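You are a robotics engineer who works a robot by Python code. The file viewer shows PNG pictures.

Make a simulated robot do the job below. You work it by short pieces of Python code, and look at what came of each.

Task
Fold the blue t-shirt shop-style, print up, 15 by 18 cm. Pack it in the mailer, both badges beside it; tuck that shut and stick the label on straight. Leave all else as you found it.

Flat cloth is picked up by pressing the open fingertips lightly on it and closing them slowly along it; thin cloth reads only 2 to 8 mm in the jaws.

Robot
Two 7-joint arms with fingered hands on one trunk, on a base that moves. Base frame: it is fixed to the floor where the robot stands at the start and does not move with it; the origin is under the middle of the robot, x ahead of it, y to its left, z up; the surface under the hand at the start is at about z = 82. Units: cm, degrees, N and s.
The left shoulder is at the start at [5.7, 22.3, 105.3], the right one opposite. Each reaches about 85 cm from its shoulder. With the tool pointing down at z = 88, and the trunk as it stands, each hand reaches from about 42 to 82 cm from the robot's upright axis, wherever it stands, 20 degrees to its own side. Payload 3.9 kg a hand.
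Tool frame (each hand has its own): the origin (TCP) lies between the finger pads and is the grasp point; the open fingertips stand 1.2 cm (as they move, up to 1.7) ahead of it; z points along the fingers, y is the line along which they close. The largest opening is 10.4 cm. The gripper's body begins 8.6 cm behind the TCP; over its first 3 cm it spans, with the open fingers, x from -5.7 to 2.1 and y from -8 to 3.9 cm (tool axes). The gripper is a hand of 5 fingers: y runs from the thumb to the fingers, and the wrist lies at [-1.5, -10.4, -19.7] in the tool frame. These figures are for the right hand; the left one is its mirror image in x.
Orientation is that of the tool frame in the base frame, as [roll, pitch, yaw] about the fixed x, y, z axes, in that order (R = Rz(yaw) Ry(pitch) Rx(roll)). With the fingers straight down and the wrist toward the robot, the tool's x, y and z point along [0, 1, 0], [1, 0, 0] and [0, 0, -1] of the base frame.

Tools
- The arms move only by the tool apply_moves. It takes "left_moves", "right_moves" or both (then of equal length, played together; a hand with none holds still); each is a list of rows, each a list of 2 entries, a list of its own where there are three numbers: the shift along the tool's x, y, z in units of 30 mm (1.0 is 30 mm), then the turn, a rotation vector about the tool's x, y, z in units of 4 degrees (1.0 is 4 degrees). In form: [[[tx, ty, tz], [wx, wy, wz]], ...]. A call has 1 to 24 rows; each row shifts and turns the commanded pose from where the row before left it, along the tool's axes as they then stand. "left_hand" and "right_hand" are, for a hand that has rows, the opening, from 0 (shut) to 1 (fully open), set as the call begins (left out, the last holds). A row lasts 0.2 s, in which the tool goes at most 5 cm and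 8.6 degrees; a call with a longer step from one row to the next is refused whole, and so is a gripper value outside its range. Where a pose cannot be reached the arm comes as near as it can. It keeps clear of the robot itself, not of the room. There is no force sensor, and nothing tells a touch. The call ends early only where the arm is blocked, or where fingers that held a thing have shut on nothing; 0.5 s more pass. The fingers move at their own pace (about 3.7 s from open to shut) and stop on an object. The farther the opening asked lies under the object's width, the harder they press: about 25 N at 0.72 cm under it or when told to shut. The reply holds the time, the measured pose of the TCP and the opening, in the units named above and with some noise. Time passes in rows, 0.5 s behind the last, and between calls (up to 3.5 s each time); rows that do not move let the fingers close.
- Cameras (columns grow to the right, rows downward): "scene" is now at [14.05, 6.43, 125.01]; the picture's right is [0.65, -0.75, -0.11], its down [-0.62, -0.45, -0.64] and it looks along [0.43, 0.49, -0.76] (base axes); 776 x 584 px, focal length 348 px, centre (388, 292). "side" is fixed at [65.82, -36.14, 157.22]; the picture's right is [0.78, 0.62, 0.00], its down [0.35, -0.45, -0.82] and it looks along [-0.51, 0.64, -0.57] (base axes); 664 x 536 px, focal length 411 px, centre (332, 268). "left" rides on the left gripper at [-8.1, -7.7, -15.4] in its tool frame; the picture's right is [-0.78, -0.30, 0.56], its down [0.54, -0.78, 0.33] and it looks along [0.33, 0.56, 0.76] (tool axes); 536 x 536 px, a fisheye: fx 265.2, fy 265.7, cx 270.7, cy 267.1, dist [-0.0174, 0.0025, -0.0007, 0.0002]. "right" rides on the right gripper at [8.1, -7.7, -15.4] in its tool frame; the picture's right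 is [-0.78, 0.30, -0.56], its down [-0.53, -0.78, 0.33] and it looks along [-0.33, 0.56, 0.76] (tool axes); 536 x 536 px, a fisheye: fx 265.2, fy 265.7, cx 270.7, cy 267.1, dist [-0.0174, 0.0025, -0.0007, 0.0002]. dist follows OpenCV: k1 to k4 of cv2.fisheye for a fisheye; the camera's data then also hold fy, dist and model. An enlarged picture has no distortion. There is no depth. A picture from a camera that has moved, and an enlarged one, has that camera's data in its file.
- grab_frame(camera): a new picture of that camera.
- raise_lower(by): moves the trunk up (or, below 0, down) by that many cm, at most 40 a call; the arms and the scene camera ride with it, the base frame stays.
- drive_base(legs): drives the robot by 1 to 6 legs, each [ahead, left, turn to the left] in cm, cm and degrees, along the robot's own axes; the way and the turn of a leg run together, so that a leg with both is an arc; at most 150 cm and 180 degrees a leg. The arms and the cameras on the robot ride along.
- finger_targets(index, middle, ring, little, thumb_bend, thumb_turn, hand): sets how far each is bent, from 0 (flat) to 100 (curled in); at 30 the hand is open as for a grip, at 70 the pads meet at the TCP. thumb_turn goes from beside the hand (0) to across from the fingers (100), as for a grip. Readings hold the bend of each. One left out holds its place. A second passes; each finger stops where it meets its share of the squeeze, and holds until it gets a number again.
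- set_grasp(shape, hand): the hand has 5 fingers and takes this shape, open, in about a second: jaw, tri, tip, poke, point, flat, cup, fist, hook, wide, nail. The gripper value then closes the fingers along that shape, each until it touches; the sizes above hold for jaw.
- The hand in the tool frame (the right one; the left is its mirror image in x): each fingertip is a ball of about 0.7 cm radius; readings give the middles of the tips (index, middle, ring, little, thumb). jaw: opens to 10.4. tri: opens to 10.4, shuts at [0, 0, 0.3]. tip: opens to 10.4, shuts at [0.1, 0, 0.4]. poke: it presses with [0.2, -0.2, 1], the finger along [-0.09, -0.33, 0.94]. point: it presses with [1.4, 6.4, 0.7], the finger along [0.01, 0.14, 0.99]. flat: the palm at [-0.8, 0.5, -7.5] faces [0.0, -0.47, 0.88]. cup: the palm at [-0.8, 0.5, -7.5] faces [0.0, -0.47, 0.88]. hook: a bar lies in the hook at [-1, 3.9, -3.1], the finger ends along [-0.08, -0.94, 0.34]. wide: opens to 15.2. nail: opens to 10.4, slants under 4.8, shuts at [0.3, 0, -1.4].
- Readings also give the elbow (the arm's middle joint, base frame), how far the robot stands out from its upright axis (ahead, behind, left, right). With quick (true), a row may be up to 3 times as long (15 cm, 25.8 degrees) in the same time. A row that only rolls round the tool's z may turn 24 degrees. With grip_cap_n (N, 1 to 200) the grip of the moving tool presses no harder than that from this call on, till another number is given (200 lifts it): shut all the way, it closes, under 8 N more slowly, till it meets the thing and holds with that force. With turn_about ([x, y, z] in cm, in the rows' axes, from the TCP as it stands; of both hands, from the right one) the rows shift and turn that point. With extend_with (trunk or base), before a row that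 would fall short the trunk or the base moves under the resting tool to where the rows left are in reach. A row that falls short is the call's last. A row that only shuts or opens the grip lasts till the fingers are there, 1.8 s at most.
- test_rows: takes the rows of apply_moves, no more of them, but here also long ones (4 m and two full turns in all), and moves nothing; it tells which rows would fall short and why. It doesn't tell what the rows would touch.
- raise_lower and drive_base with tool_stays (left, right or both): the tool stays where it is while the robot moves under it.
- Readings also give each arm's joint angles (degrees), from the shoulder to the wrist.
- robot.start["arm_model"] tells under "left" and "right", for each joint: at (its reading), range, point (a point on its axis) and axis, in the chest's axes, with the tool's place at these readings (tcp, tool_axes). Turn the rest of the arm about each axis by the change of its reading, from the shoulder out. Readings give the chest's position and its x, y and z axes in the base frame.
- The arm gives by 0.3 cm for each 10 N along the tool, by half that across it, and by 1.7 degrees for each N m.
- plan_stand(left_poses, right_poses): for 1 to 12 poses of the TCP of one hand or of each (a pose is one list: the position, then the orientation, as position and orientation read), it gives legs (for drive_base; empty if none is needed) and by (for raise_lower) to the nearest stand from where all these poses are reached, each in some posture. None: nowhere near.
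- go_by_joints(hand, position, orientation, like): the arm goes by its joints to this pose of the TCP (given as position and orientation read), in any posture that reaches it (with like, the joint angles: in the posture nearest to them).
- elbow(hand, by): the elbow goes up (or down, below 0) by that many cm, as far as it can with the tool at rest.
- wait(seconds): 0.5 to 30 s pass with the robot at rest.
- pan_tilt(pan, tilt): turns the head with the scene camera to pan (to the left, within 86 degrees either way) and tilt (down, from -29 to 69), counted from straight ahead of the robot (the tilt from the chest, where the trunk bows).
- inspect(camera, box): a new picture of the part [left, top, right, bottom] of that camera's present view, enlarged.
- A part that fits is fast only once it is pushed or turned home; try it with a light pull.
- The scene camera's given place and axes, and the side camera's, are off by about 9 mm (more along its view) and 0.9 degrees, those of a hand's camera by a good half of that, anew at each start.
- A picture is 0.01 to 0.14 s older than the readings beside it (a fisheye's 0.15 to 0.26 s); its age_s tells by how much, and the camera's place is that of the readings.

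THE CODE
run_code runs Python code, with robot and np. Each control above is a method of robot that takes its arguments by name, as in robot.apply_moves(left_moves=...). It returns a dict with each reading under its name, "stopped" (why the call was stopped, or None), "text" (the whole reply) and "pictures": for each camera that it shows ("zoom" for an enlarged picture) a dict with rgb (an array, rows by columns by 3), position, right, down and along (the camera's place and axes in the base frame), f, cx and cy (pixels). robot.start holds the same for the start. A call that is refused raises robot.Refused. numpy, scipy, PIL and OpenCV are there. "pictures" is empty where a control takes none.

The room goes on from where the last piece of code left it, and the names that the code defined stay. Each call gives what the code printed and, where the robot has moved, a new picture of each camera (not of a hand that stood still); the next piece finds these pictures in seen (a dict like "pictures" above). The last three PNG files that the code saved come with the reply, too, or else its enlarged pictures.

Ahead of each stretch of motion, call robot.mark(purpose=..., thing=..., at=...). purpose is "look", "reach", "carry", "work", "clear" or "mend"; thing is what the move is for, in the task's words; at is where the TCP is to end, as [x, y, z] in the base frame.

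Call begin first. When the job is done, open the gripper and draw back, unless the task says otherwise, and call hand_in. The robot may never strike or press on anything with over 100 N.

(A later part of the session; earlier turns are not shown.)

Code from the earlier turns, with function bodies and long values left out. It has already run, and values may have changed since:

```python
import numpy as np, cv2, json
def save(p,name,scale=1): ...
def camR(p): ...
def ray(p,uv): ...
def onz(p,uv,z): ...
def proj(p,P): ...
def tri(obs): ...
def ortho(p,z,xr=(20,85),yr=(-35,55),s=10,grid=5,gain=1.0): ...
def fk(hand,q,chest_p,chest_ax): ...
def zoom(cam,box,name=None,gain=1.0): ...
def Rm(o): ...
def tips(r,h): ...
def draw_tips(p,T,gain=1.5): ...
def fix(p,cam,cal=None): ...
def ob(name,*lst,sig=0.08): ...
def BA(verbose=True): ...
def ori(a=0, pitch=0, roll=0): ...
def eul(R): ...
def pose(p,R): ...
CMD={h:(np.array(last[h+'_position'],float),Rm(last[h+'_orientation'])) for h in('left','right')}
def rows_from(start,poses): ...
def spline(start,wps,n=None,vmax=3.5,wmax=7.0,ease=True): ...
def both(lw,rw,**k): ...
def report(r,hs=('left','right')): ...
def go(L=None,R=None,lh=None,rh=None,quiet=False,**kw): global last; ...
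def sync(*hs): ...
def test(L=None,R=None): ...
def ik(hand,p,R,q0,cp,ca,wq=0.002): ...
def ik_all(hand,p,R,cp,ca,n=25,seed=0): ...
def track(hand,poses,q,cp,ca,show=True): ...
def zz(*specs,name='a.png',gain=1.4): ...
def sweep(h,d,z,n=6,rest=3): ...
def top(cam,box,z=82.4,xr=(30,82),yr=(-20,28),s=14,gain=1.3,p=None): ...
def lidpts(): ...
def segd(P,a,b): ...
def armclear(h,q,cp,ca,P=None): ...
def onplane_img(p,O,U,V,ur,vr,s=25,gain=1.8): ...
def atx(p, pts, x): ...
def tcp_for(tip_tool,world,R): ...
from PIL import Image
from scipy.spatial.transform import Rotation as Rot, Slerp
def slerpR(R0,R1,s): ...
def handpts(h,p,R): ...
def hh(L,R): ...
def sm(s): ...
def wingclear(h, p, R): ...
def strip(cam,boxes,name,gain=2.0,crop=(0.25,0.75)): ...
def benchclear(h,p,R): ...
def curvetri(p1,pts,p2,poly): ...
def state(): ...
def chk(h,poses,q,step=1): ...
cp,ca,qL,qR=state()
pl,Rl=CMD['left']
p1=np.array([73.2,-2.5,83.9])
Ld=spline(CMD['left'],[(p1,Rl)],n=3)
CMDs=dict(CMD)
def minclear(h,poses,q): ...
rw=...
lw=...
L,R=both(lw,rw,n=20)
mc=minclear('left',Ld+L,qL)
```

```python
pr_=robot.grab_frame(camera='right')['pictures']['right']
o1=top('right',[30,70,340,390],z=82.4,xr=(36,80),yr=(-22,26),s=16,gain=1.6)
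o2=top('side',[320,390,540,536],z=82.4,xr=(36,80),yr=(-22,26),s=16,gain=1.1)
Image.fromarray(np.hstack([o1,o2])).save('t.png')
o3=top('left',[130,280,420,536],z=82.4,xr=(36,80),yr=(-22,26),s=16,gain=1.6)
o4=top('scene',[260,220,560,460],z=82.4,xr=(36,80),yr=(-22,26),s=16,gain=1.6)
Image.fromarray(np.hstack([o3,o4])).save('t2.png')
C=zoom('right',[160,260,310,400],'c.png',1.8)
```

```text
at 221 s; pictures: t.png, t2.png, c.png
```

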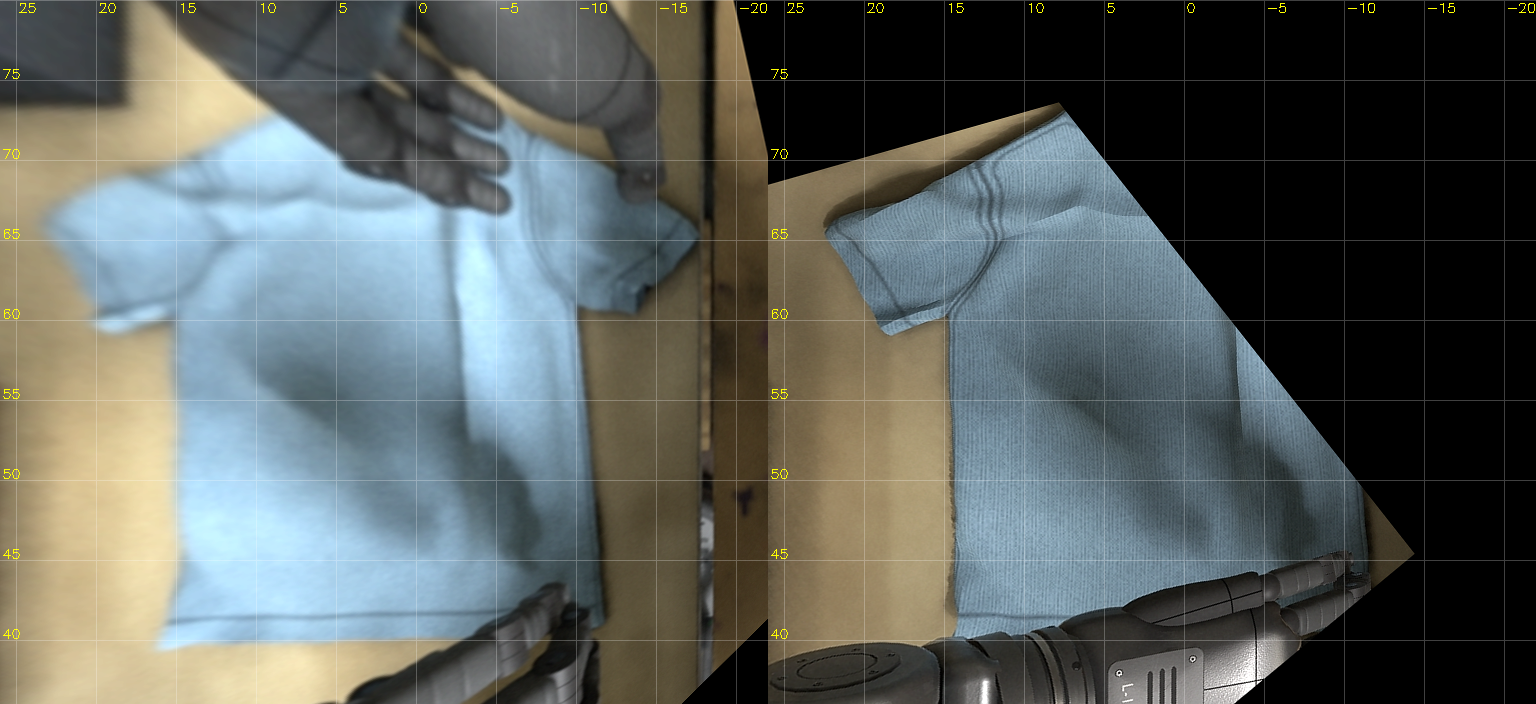

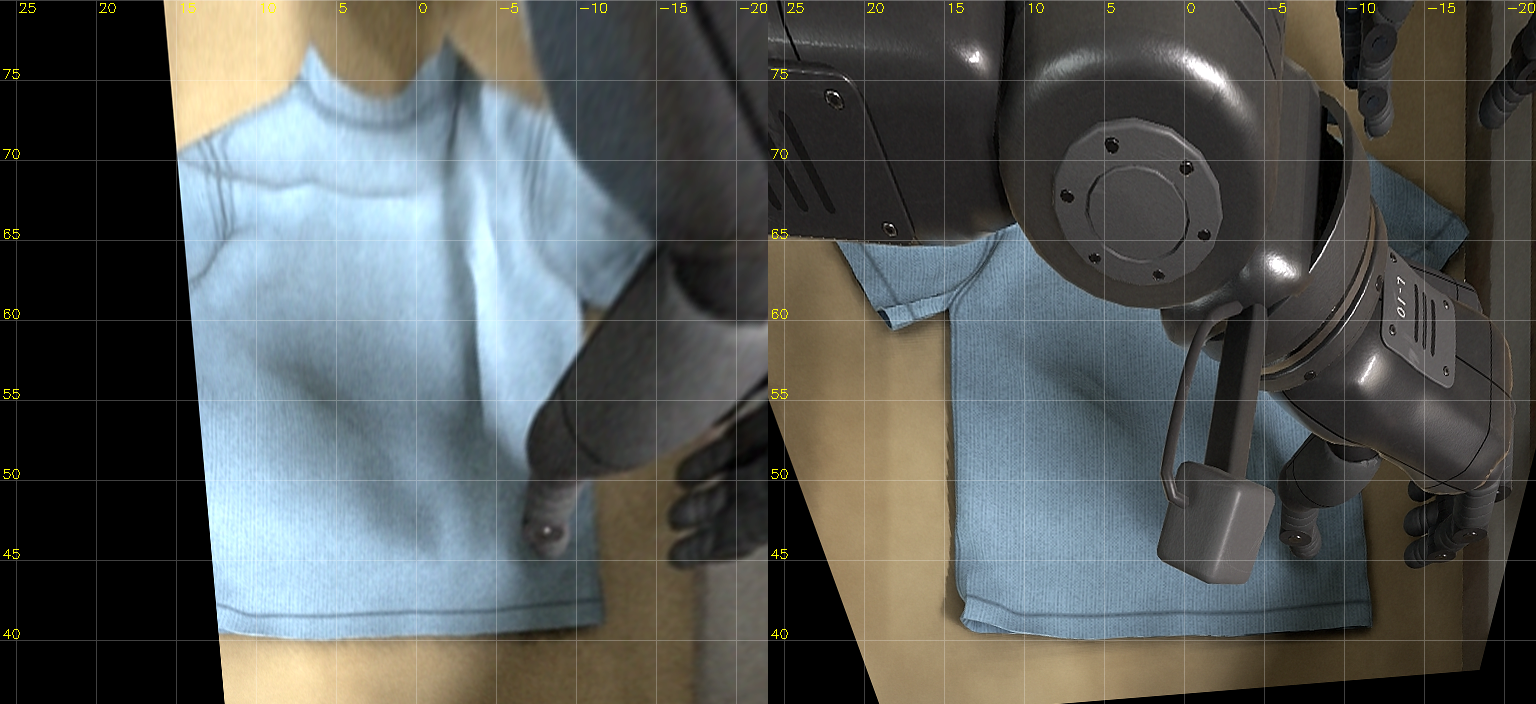

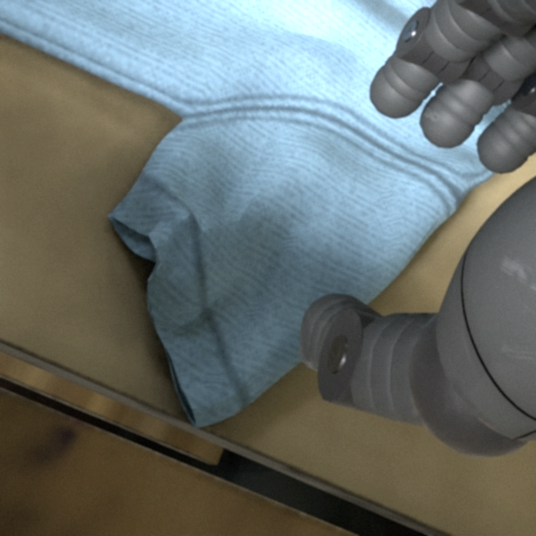

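```python
cp,ca,qL,qR=state()
RL=ori(-90,1,0); RR=ori(90,2,0)
PL=np.array([43.2,-10.95,83.15]); PR=np.array([64,-12.85,83.2])
L,R=both([(PL+[0,0,2],RL),(PL,RL)],[(PR+[0,0,2.5],RR),(PR,RR)],n=7)
print(hh(L,R),minclear('left',L,qL)[:2])
robot.mark(purpose='reach',thing='blue t-shirt (right sleeve and right edge)',at=PR.tolist())
r=go(L,R)
zz(('right',[190,230,340,400]),('left',[200,240,350,410]),name='a.png',gain=1.7)
```

```text
[12.3 11.8 11.3 11.1 11.  10.9 10.9] (10.1, 0.0)
t 222.4 stopped: None
  left [ 43.14 -10.94  83.32] err [-0.06  0.01  0.17] [ 0.  -0.  -0.1] open 4.41 bend [53.0, 53.0, 53.0, 53.0, 53.0, 100.0] elbow [44.5, 30.1, 105.6] q [100.4, 17.9, -95.3, 111.7, 85.8, -47.1, 5.0]
     tips [[42.56, -13.85, 82.98], [44.22, -13.79, 82.94], [45.89, -13.92, 83.28], [47.48, -13.98, 84.56], [43.09, -7.89, 82.91]]
  right [ 64.03 -12.79  83.43] err [0.03 0.06 0.23] [-0.2  0.   0. ] open 4.53 bend [53.0, 53.0, 53.0, 52.0, 53.0, 100.0] elbow [40.19, -40.6, 104.3] q [97.5, 36.6, -91.0, 74.1, 122.2, -65.4, -60.6]
     tips [[63.49, -9.78, 83.06], [65.11, -9.76, 83.08], [66.8, -9.8, 83.5], [68.24, -9.68, 84.72], [64.05, -15.93, 83.05]]
at 222 s; pictures: scene, right, left, side, a.png
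```

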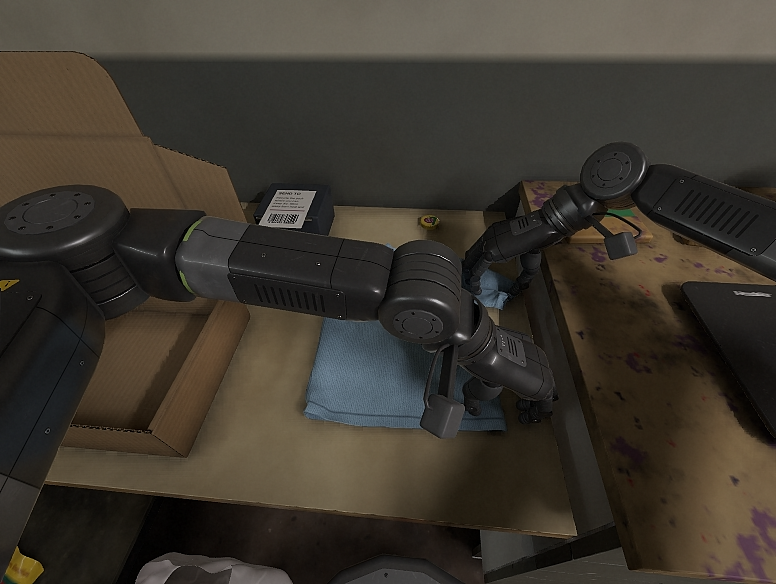

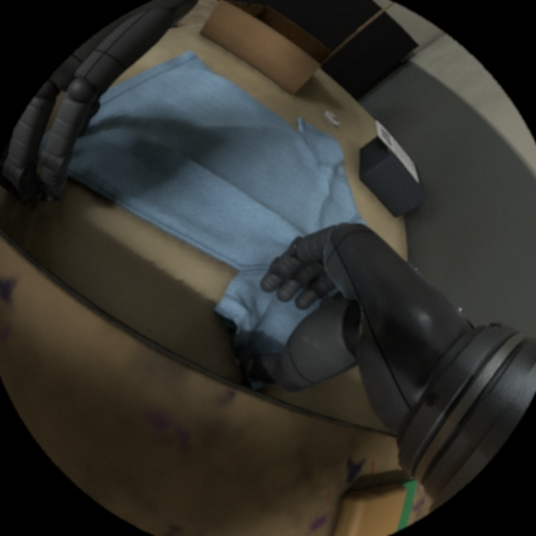

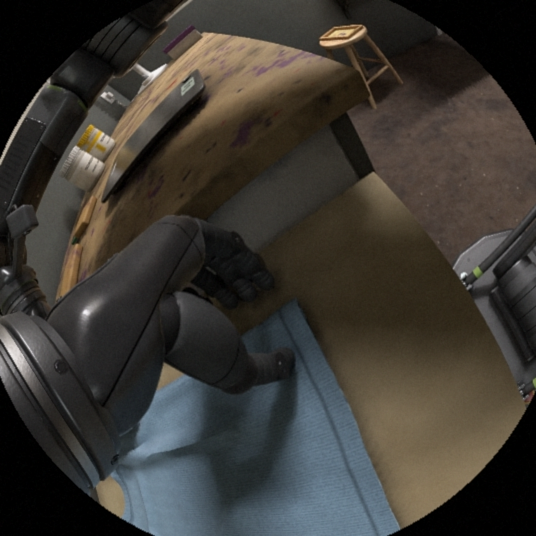

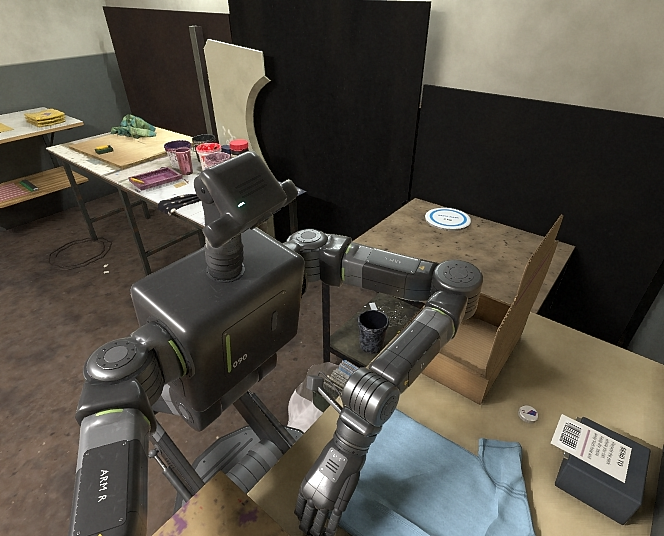

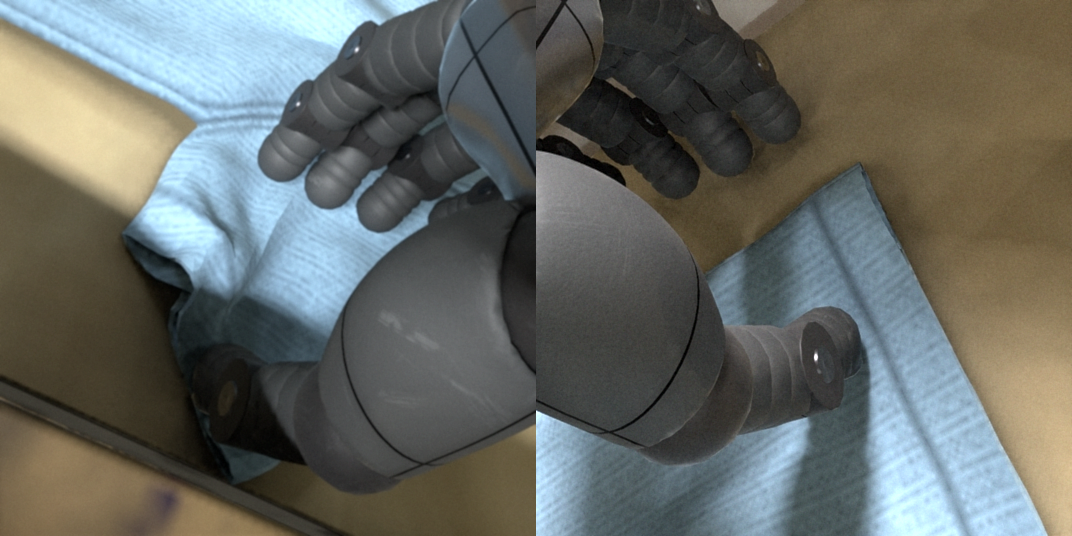

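```python
PL1=PL+[0,2.25,0.05]; PR1=PR+[0,0.3,0.05]
L=spline(CMD['left'],[(PL1,RL)],n=8,ease=False)+[(PL1,RL)]*3
R=spline(CMD['right'],[(PR1,RR)],n=8,ease=False)+[(PR1,RR)]*3
robot.mark(purpose='work',thing='blue t-shirt (fold the right side in)',at=[64,-1,84.6])
r=go(L,R,lh=0.0,rh=0.0)
zz(('right',[190,230,340,400]),('left',[200,240,350,410]),name='a.png',gain=1.7)
o1=top('right',[30,40,340,390],z=82.4,xr=(36,80),yr=(-22,26),s=16,gain=1.6)
Image.fromarray(o1).save('t.png')
```

```text
t 225.2 stopped: None
  left [43.22 -8.67 83.41] err [0.02 0.03 0.21] [-0.1 -0.1 -0.2] open 0.0 bend [68.0, 70.0, 72.0, 72.0, 70.0, 100.0] elbow [43.8, 32.4, 105.9] q [100.7, 22.1, -95.9, 114.5, 86.8, -46.5, 3.1]
     tips [[42.63, -9.16, 82.87], [44.1, -8.91, 82.85], [45.93, -8.72, 83.41], [47.4, -8.74, 84.61], [43.12, -7.91, 83.02]]
  right [ 64.13 -12.52  83.45] err [0.13 0.03 0.2 ] [-0.1 -0.1 -0. ] open 0.0 bend [70.0, 71.0, 72.0, 72.0, 70.0, 100.0] elbow [40.3, -40.4, 104.4] q [97.3, 36.2, -90.9, 73.8, 122.1, -65.2, -60.6]
     tips [[63.41, -12.25, 83.04], [65.05, -12.22, 82.94], [66.81, -12.49, 83.49], [68.44, -12.3, 84.78], [64.27, -13.5, 83.05]]
at 225 s; pictures: scene, right, left, side, a.png, t.png
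```

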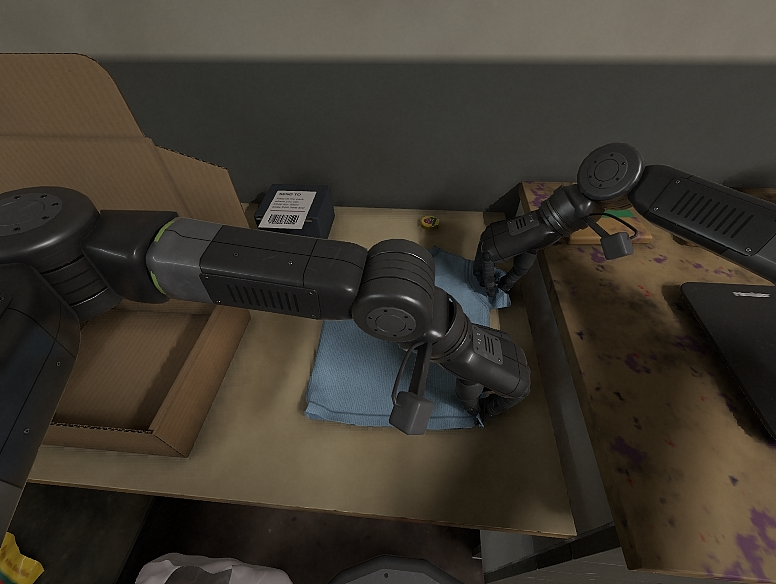

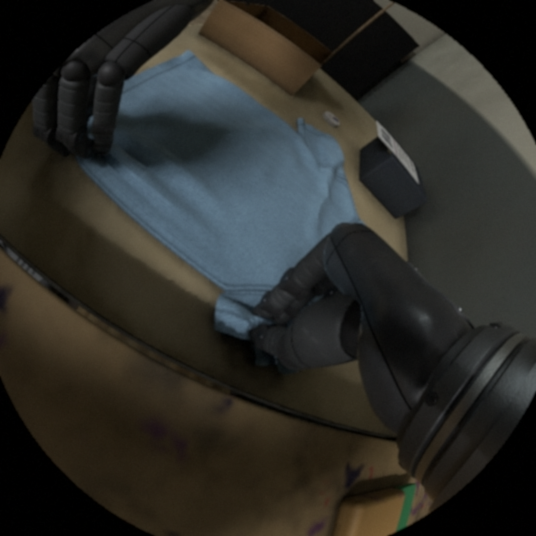

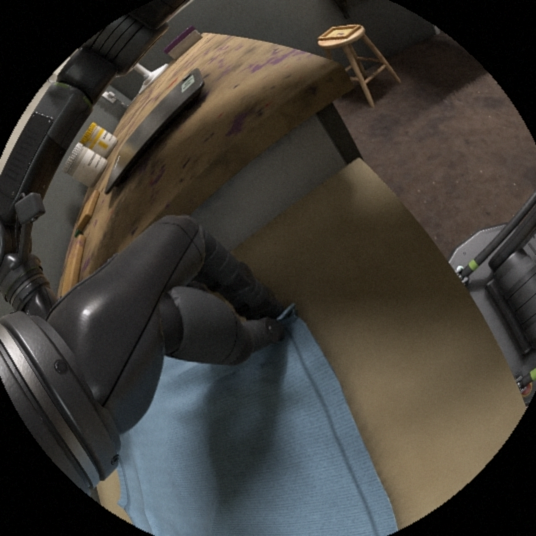

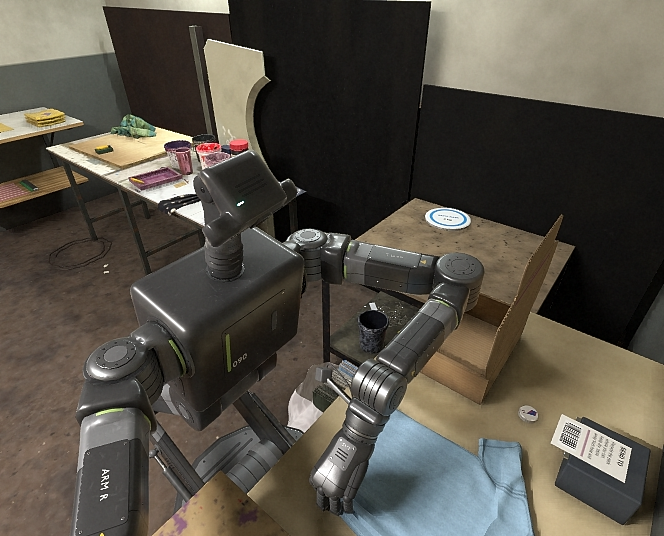

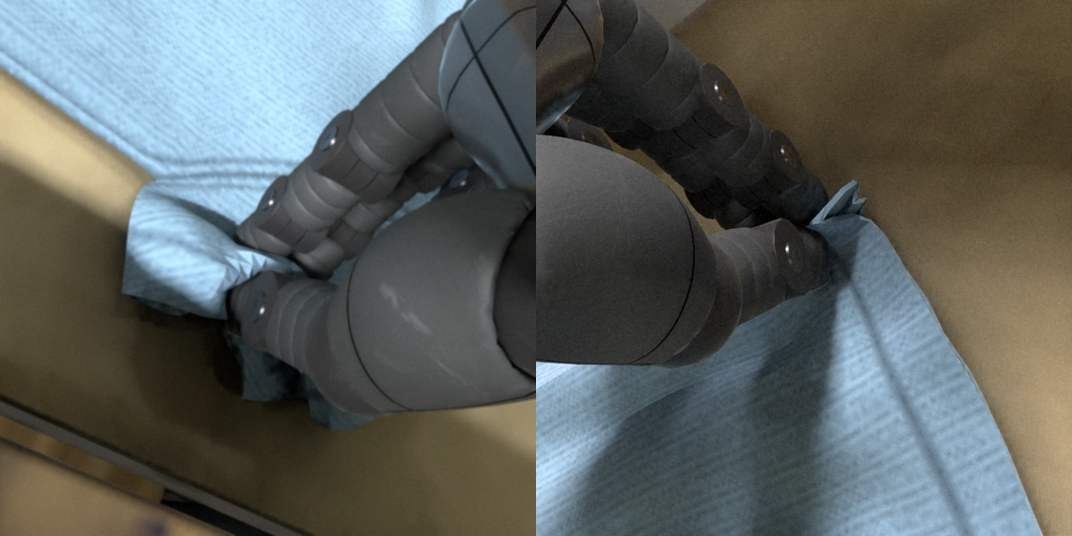

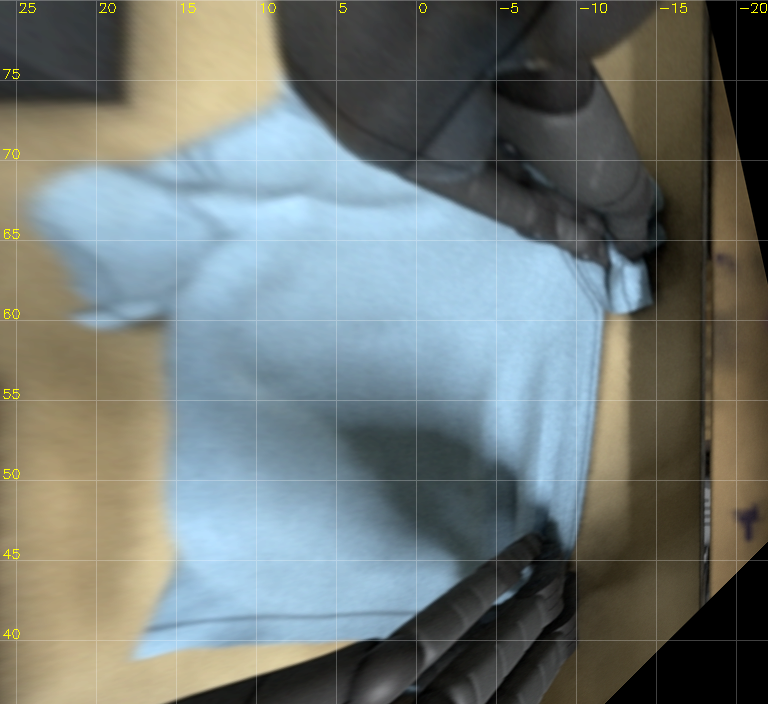

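```python
cp,ca,qL,qR=state()
rw=[(np.array([64,-11.2,86.3]),ori(90,-3,0)),(np.array([64,-7,88.6]),ori(90,-12,0)),(np.array([64,-3,87.4]),ori(90,-20,0)),(np.array([64,-0.9,85.0]),ori(90,-25,0))]
lw=[(np.array([43.2,-8.3,85.0]),ori(-90,5,0)),(np.array([43.2,-7,85.9]),ori(-90,13,0)),(np.array([43.2,-5.6,85.6]),ori(-90,21,0)),(np.array([43.2,-4.8,84.8]),ori(-90,25,0))]
def both_sync(lw,rw,n):
    # same waypoint timing for both hands
    from scipy.interpolate import PchipInterpolator
    out=[]
    K=len(lw)
    d=np.zeros(K)
    for h,w in (('left',lw),('right',rw)):
        P=[CMD[h][0]]+[x[0] for x in w]; Rs=[CMD[h][1]]+[x[1] for x in w]
        d=np.maximum(d,[max(np.linalg.norm(P[i+1]-P[i]),np.degrees(np.linalg.norm(Rot.from_matrix(Rs[i].T@Rs[i+1]).as_rotvec()))/2.0,0.3) for i in range(K)])
    t=np.r_[0,np.cumsum(d)]/d.sum()
    s=np.arange(1,n+1)/n; u=0.5*sm(s)+0.5*s
    from scipy.interpolate import CubicSpline
    from scipy.spatial.transform import RotationSpline
    for h,w in (('left',lw),('right',rw)):
        P=np.array([CMD[h][0]]+[x[0] for x in w]); Rs=Rot.from_matrix(np.array([CMD[h][1]]+[x[1] for x in w]))
        f=PchipInterpolator(t,P); g=Slerp(t,Rs)
        out.append([(f(x),g(min(x,1.0)).as_matrix()) for x in u])
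    return out
L,R=both_sync(lw,rw,13)
mc=minclear('left',L,qL); print(hh(L,R).min(),mc)
if mc[0]>6 and hh(L,R).min()>3:
    r=go(L,R)
    o1=top('right',[60,60,400,420],z=82.6,xr=(36,80),yr=(-16,26),s=16,gain=1.6)
    o4=top('scene',[260,220,560,460],z=82.6,xr=(36,80),yr=(-16,26),s=16,gain=1.6)
    Image.fromarray(np.hstack([o1,o4])).save('t.png')
```

```text
8.3 (10.7, 0.0, array([ 86.14998915,  42.76948118, -89.27635411, 122.6362217 ,
        96.51793815, -27.79534458, -21.81234943]))
t 229.1 stopped: None
  left [43.24 -4.79 84.82] err [0.04 0.01 0.02] [ 0.2 -0.3 -0.1] open 0.0 bend [68.0, 70.0, 72.0, 72.0, 70.0, 100.0] elbow [37.7, 42.4, 99.6] q [86.3, 42.1, -88.9, 122.9, 94.7, -28.4, -19.8]
     tips [[42.65, -5.46, 84.52], [44.08, -5.32, 84.41], [45.95, -4.84, 84.84], [47.41, -4.37, 85.96], [43.14, -4.19, 84.07]]
  right [64.02 -0.76 84.92] err [ 0.02  0.14 -0.08] [ 0.1 -0.2  0. ] open 0.0 bend [70.0, 71.0, 72.0, 72.0, 70.0, 100.0] elbow [45.1, -24.6, 110.0] q [108.4, 6.7, -103.1, 60.5, 111.3, -74.4, -39.4]
     tips [[63.3, -0.7, 84.43], [64.94, -0.72, 84.33], [66.7, -0.72, 84.94], [68.33, 0.03, 86.01], [64.02, -1.77, 84.87]]
at 230 s; pictures: scene, right, left, side, t.png
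```

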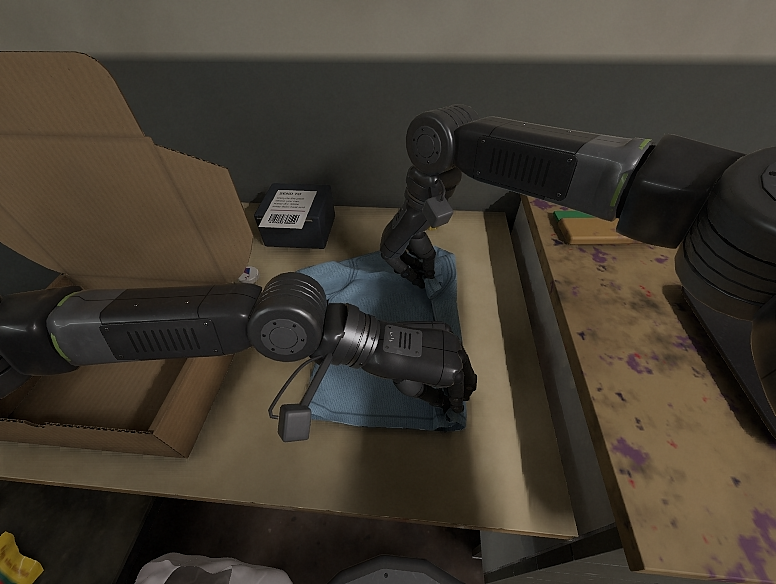

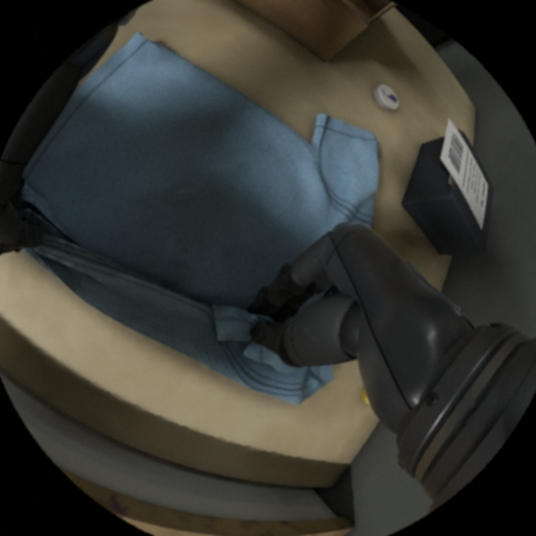

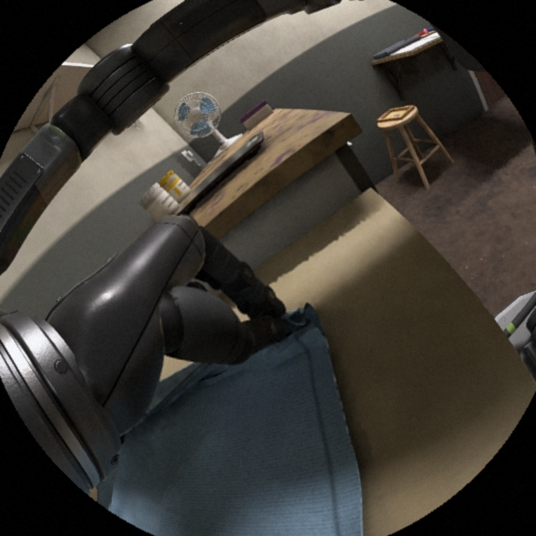

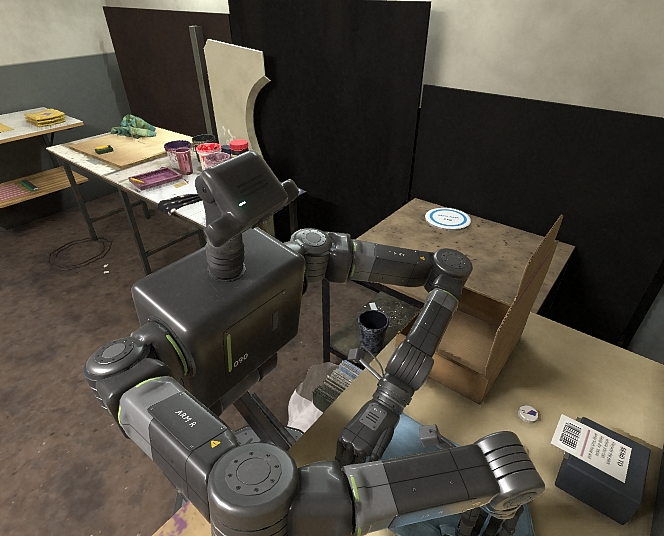

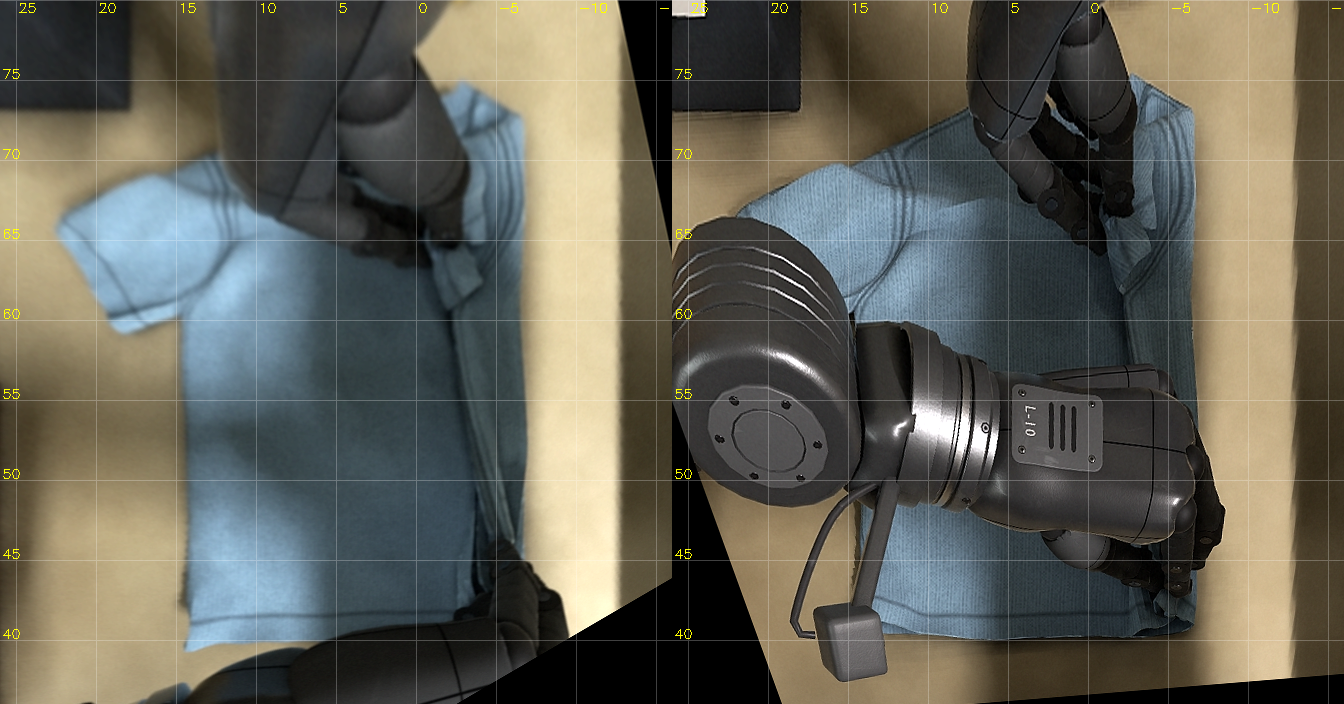

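```python
rw=[(np.array([64,0.9,84.7]),ori(90,-25,0))]
lw=[(np.array([43.2,-3.0,84.6]),ori(-90,25,0))]
L,R=both_sync(lw,rw,4)
r=go(L,R,quiet=True)
o1=top('right',[60,60,400,420],z=82.6,xr=(36,80),yr=(-12,24),s=18,gain=1.6)
o4=top('scene',[260,220,560,460],z=82.6,xr=(36,80),yr=(-12,24),s=18,gain=1.6)
Image.fromarray(np.hstack([o1,o4])).save('t.png')
zz(('scene',[400,370,490,445]),('left',[230,270,350,380]),name='a.png',gain=2.2)
```

```text
at 235 s; pictures: scene, right, left, side, t.png, a.png
```

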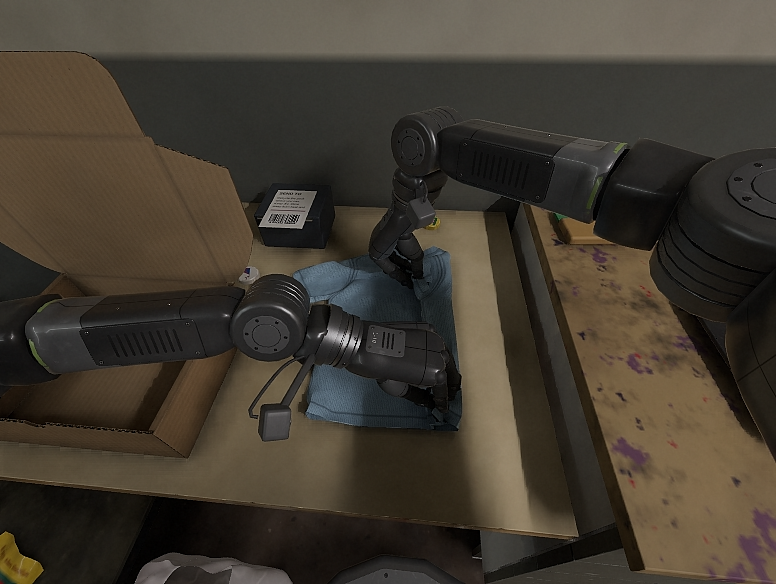

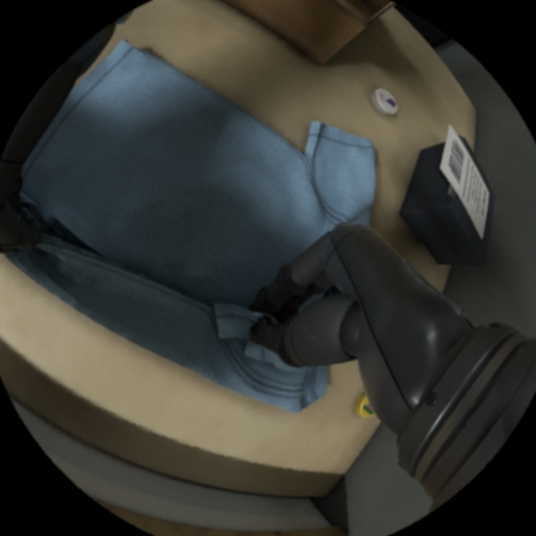

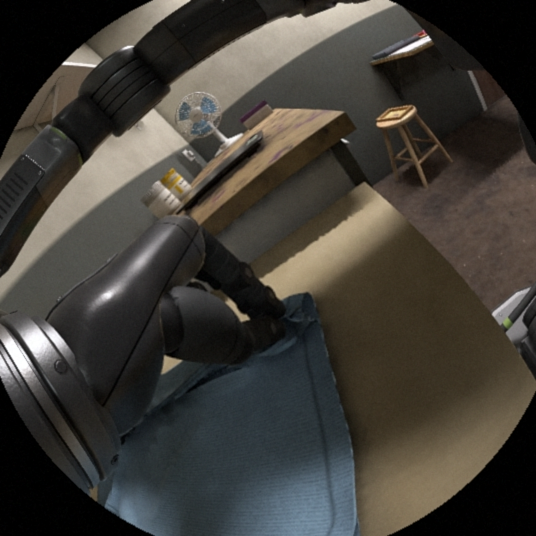

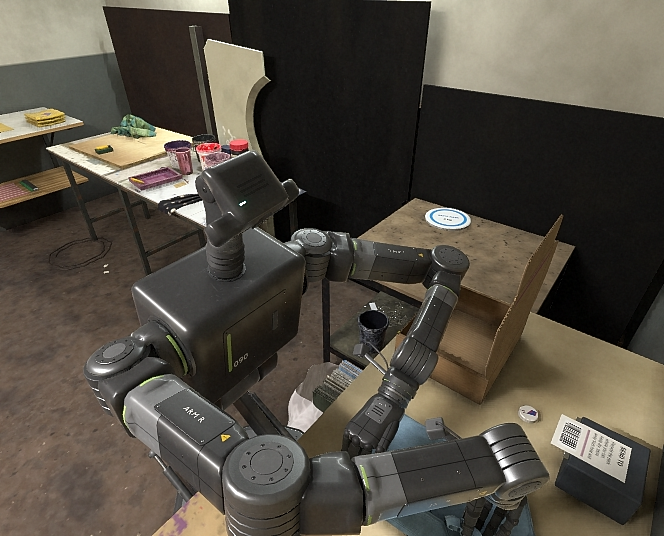

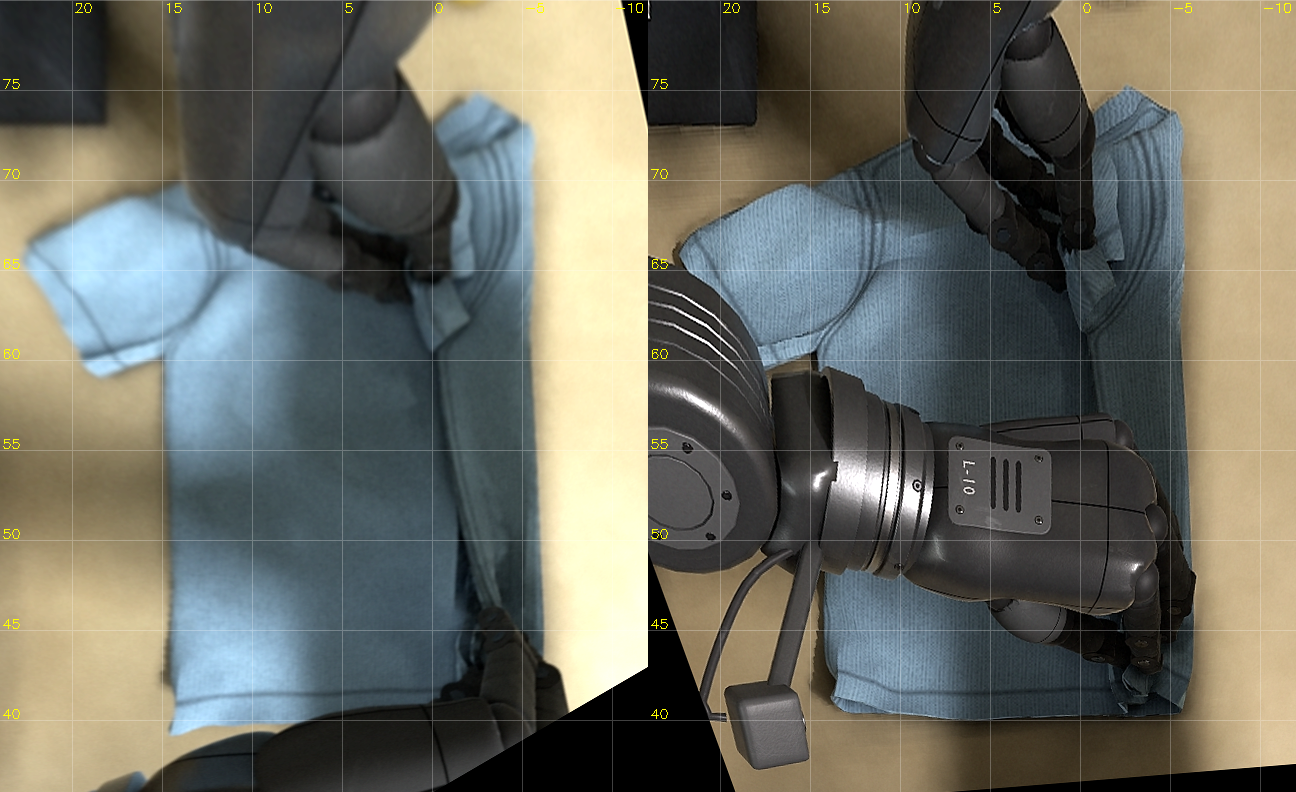

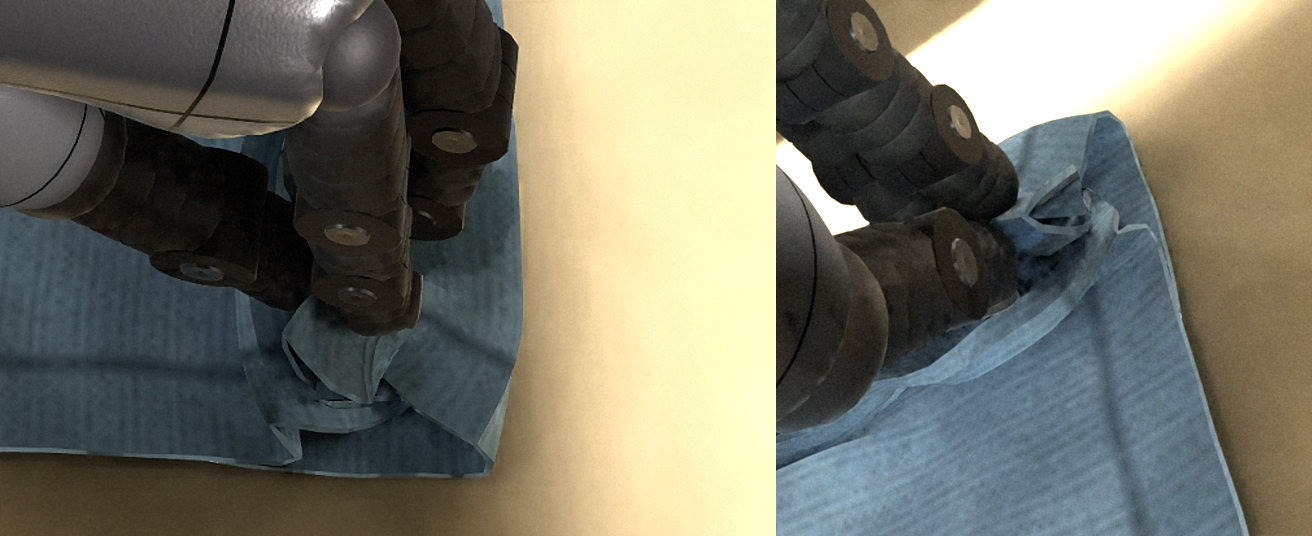

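```python
cp,ca,qL,qR=state()
lw=[(np.array([43.2,-0.7,84.25]),ori(-90,3,0)),(np.array([43.2,3.2,84.1]),ori(-90,1,0)),(np.array([43.3,8,87]),ori(-90,1,0)),(np.array([43.5,13.3,88]),ori(-90,1,0))]
rw=[(np.array([64,3.2,84.55]),ori(90,-3,0)),(np.array([64,7.5,84.45]),ori(90,0,0)),(np.array([63.6,12,87.5]),ori(90,1,-6)),(np.array([63.2,16,88]),ori(90,1,-10))]
L,R=both_sync(lw,rw,22)
mc=minclear('left',L,qL); mr=minclear('right',R,qR); print(hh(L,R).min(),mc,mr,min(wingclear('right',*x) for x in R),min(wingclear('left',*x) for x in L))
if mc[0]>6 and mr[0]>6 and hh(L,R).min()>3 and mr[1]<0.1:
    robot.mark(purpose='reach',thing='blue t-shirt (smooth the flap, go to the left sleeve and edge)',at=[63.2,16,88])
    r=go(L,R,lh=0.42,rh=0.43)
    o1=top('right',[60,60,400,420],z=82.6,xr=(36,80),yr=(-10,27),s=18,gain=1.6)
    o4=top('scene',[260,220,560,460],z=82.6,xr=(36,80),yr=(-10,27),s=18,gain=1.6)
    Image.fromarray(np.hstack([o1,o4])).save('t.png')
```

```text
4.7 (11.1, 0.0, array([100.91569731,  63.03850509, -87.14984928, 125.97752965,
       111.88190821, -59.44176164, -31.70197243])) (10.0, 0.0, array([104.95283743,  -0.28605297, -95.05692965,  62.50889897,
       109.288925  , -50.57046067, -35.39722998])) 5.5 6.5
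t 239.5 stopped: None
  left [43.46 13.29 88.01] err [-0.04 -0.01  0.01] [-0.1 -0.  -0. ] open 4.44 bend [53.0, 53.0, 53.0, 54.0, 52.0, 100.0] elbow [29.5, 50.1, 106.3] q [102.6, 62.6, -88.8, 126.1, 112.1, -58.7, -31.3]
     tips [[42.89, 10.34, 87.64], [44.59, 10.39, 87.69], [46.16, 10.3, 88.06], [47.8, 10.19, 89.37], [43.5, 16.31, 87.6]]
  right [63.31 16.11 87.91] err [ 0.11  0.11 -0.09] [-0.2  0.1 -0.2] open 4.44 bend [53.0, 52.0, 53.0, 53.0, 53.0, 100.0] elbow [45.3, -20.7, 108.2] q [104.6, 0.0, -94.4, 62.6, 108.6, -50.9, -35.2]
     tips [[62.82, 18.98, 87.43], [64.52, 19.12, 87.69], [66.06, 19.19, 88.43], [67.24, 19.3, 89.88], [63.35, 13.19, 87.57]]
at 239 s; pictures: scene, right, left, side, t.png
```

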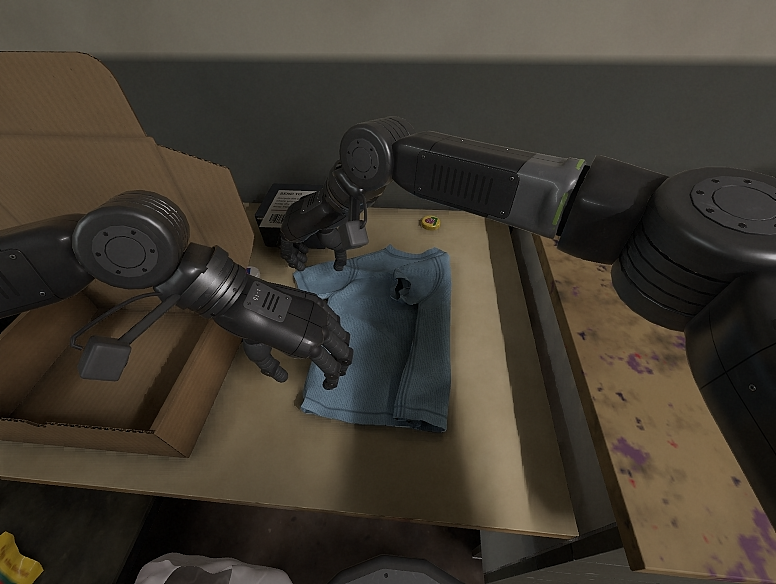

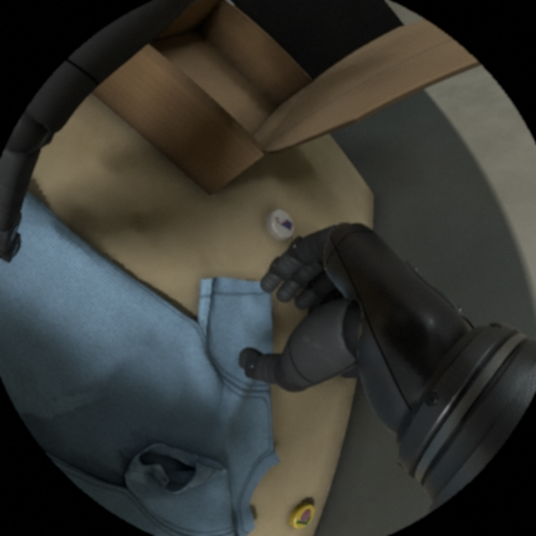

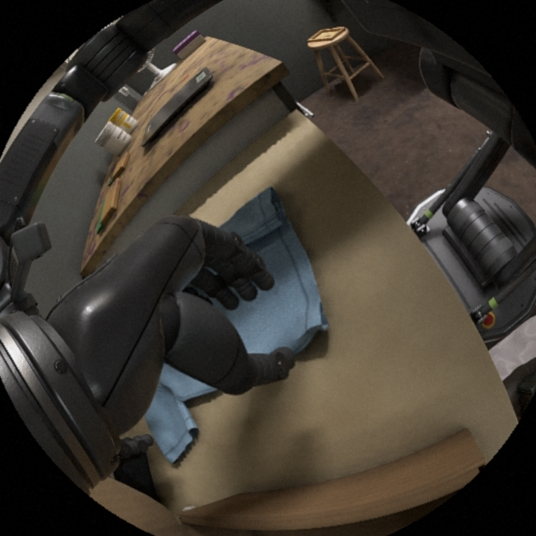

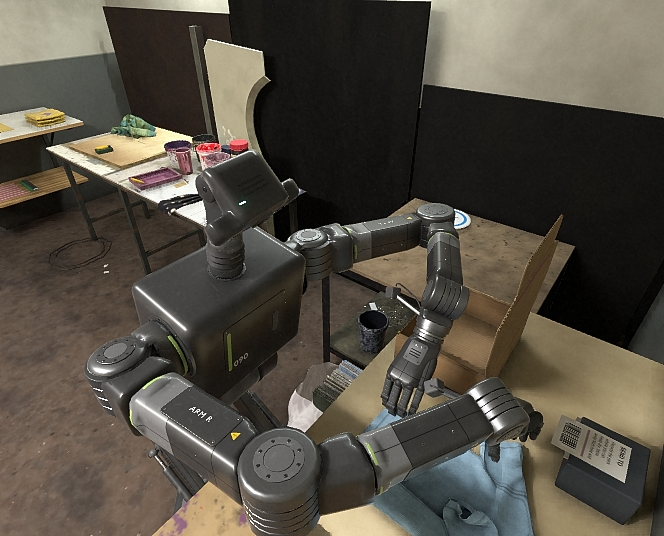

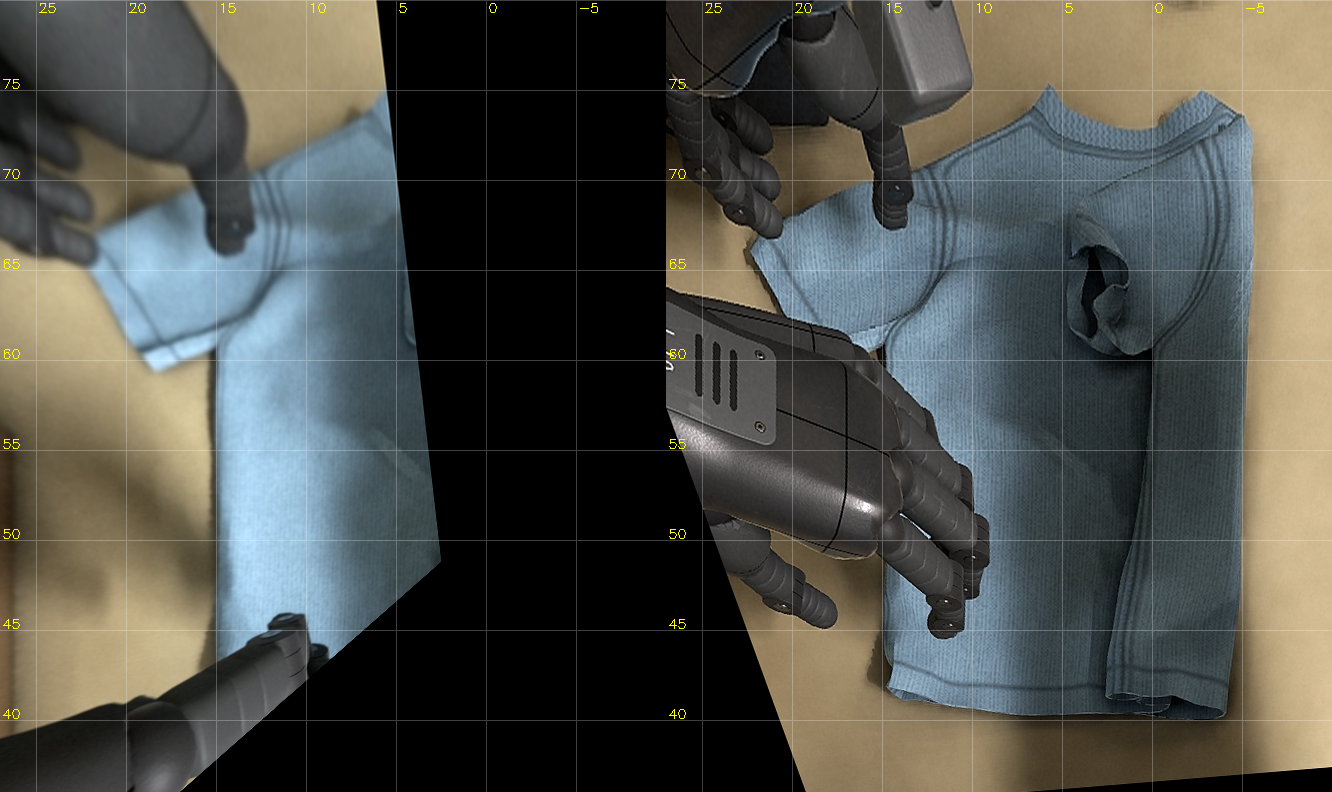

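```python
cp,ca,qL,qR=state()
RL=ori(-90,1,0); RR=ori(90,1,-5)
PL=np.array([43.3,14.4,83.2]); PR=np.array([63.5,17.3,83.25])
L,R=both([(PL+[0,0,2],RL),(PL,RL)],[(PR+[-0.1,-0.1,2],RR),(PR,RR)],n=6)
mc=minclear('left',L,qL); mr=minclear('right',R,qR); print(hh(L,R).min(),mc[:2],mr[:2],min(wingclear('right',*x) for x in R))
assert mc[0]>6 and mr[0]>6 and hh(L,R).min()>3 and mr[1]<0.1
robot.mark(purpose='reach',thing='blue t-shirt (left sleeve and left edge)',at=PR.tolist())
r=go(L,R)
PL1=PL+[0,-2.25,0.05]; PR1=PR+[0,-2.25,0.05]
L=spline(CMD['left'],[(PL1,RL)],n=8,ease=False)+[(PL1,RL)]*3
R=spline(CMD['right'],[(PR1,RR)],n=8,ease=False)+[(PR1,RR)]*3
robot.mark(purpose='work',thing='blue t-shirt (fold the left side in)',at=[63.5,4.8,85.6])
r=go(L,R,lh=0.0,rh=0.0)
zz(('right',[190,230,340,400]),('left',[200,240,350,410]),name='a.png',gain=1.7)
o4=top('scene',[260,220,560,460],z=82.6,xr=(36,80),yr=(-10,27),s=18,gain=1.6)
Image.fromarray(o4).save('t.png')
```

```text
4.9 (11.2, 0.0) (10.0, 0.0) 5.3
t 241.2 stopped: None
  left [43.24 14.39 83.27] err [-0.06 -0.01  0.07] [-0.1 -0.1 -0. ] open 4.44 bend [53.0, 53.0, 53.0, 54.0, 52.0, 100.0] elbow [28.5, 50.7, 104.5] q [96.2, 64.6, -91.6, 126.2, 107.2, -54.5, -35.6]
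     tips [[42.67, 11.44, 82.9], [44.37, 11.49, 82.95], [45.94, 11.4, 83.32], [47.58, 11.29, 84.64], [43.28, 17.41, 82.86]]
  right [63.56 17.43 83.36] err [0.06 0.13 0.11] [-0.1 -0.1 -0.2] open 4.47 bend [53.0, 53.0, 53.0, 53.0, 53.0, 100.0] elbow [45.1, -17.8, 105.0] q [98.8, -5.1, -94.4, 52.2, 112.3, -52.6, -41.7]
     tips [[63.03, 20.3, 82.92], [64.75, 20.44, 83.05], [66.34, 20.51, 83.66], [67.64, 20.62, 85.0], [63.58, 14.51, 83.02]]
t 243.9 stopped: None
  left [43.37 12.13 83.32] err [ 0.07 -0.02  0.07] [-0.1 -0.1 -0.1] open 0.0 bend [69.0, 72.0, 72.0, 72.0, 70.0, 100.0] elbow [30.4, 49.5, 104.4] q [96.3, 60.7, -91.5, 126.4, 104.5, -53.5, -30.8]
     tips [[42.76, 11.78, 82.93], [44.67, 12.11, 82.88], [46.09, 12.16, 83.27], [47.73, 11.9, 84.52], [43.39, 12.96, 82.92]]
  right [63.66 15.17 83.41] err [0.16 0.12 0.11] [-0.  -0.2 -0.2] open 0.0 bend [67.0, 71.0, 72.0, 72.0, 70.0, 100.0] elbow [45.4, -20.3, 105.0] q [98.9, -0.8, -94.0, 57.1, 111.3, -52.4, -40.9]
     tips [[63.16, 15.77, 82.88], [65.05, 15.24, 83.07], [66.4, 15.14, 83.55], [67.8, 15.44, 85.01], [63.77, 14.44, 82.99]]
at 244 s; pictures: scene, right, left, side, a.png, t.png
```

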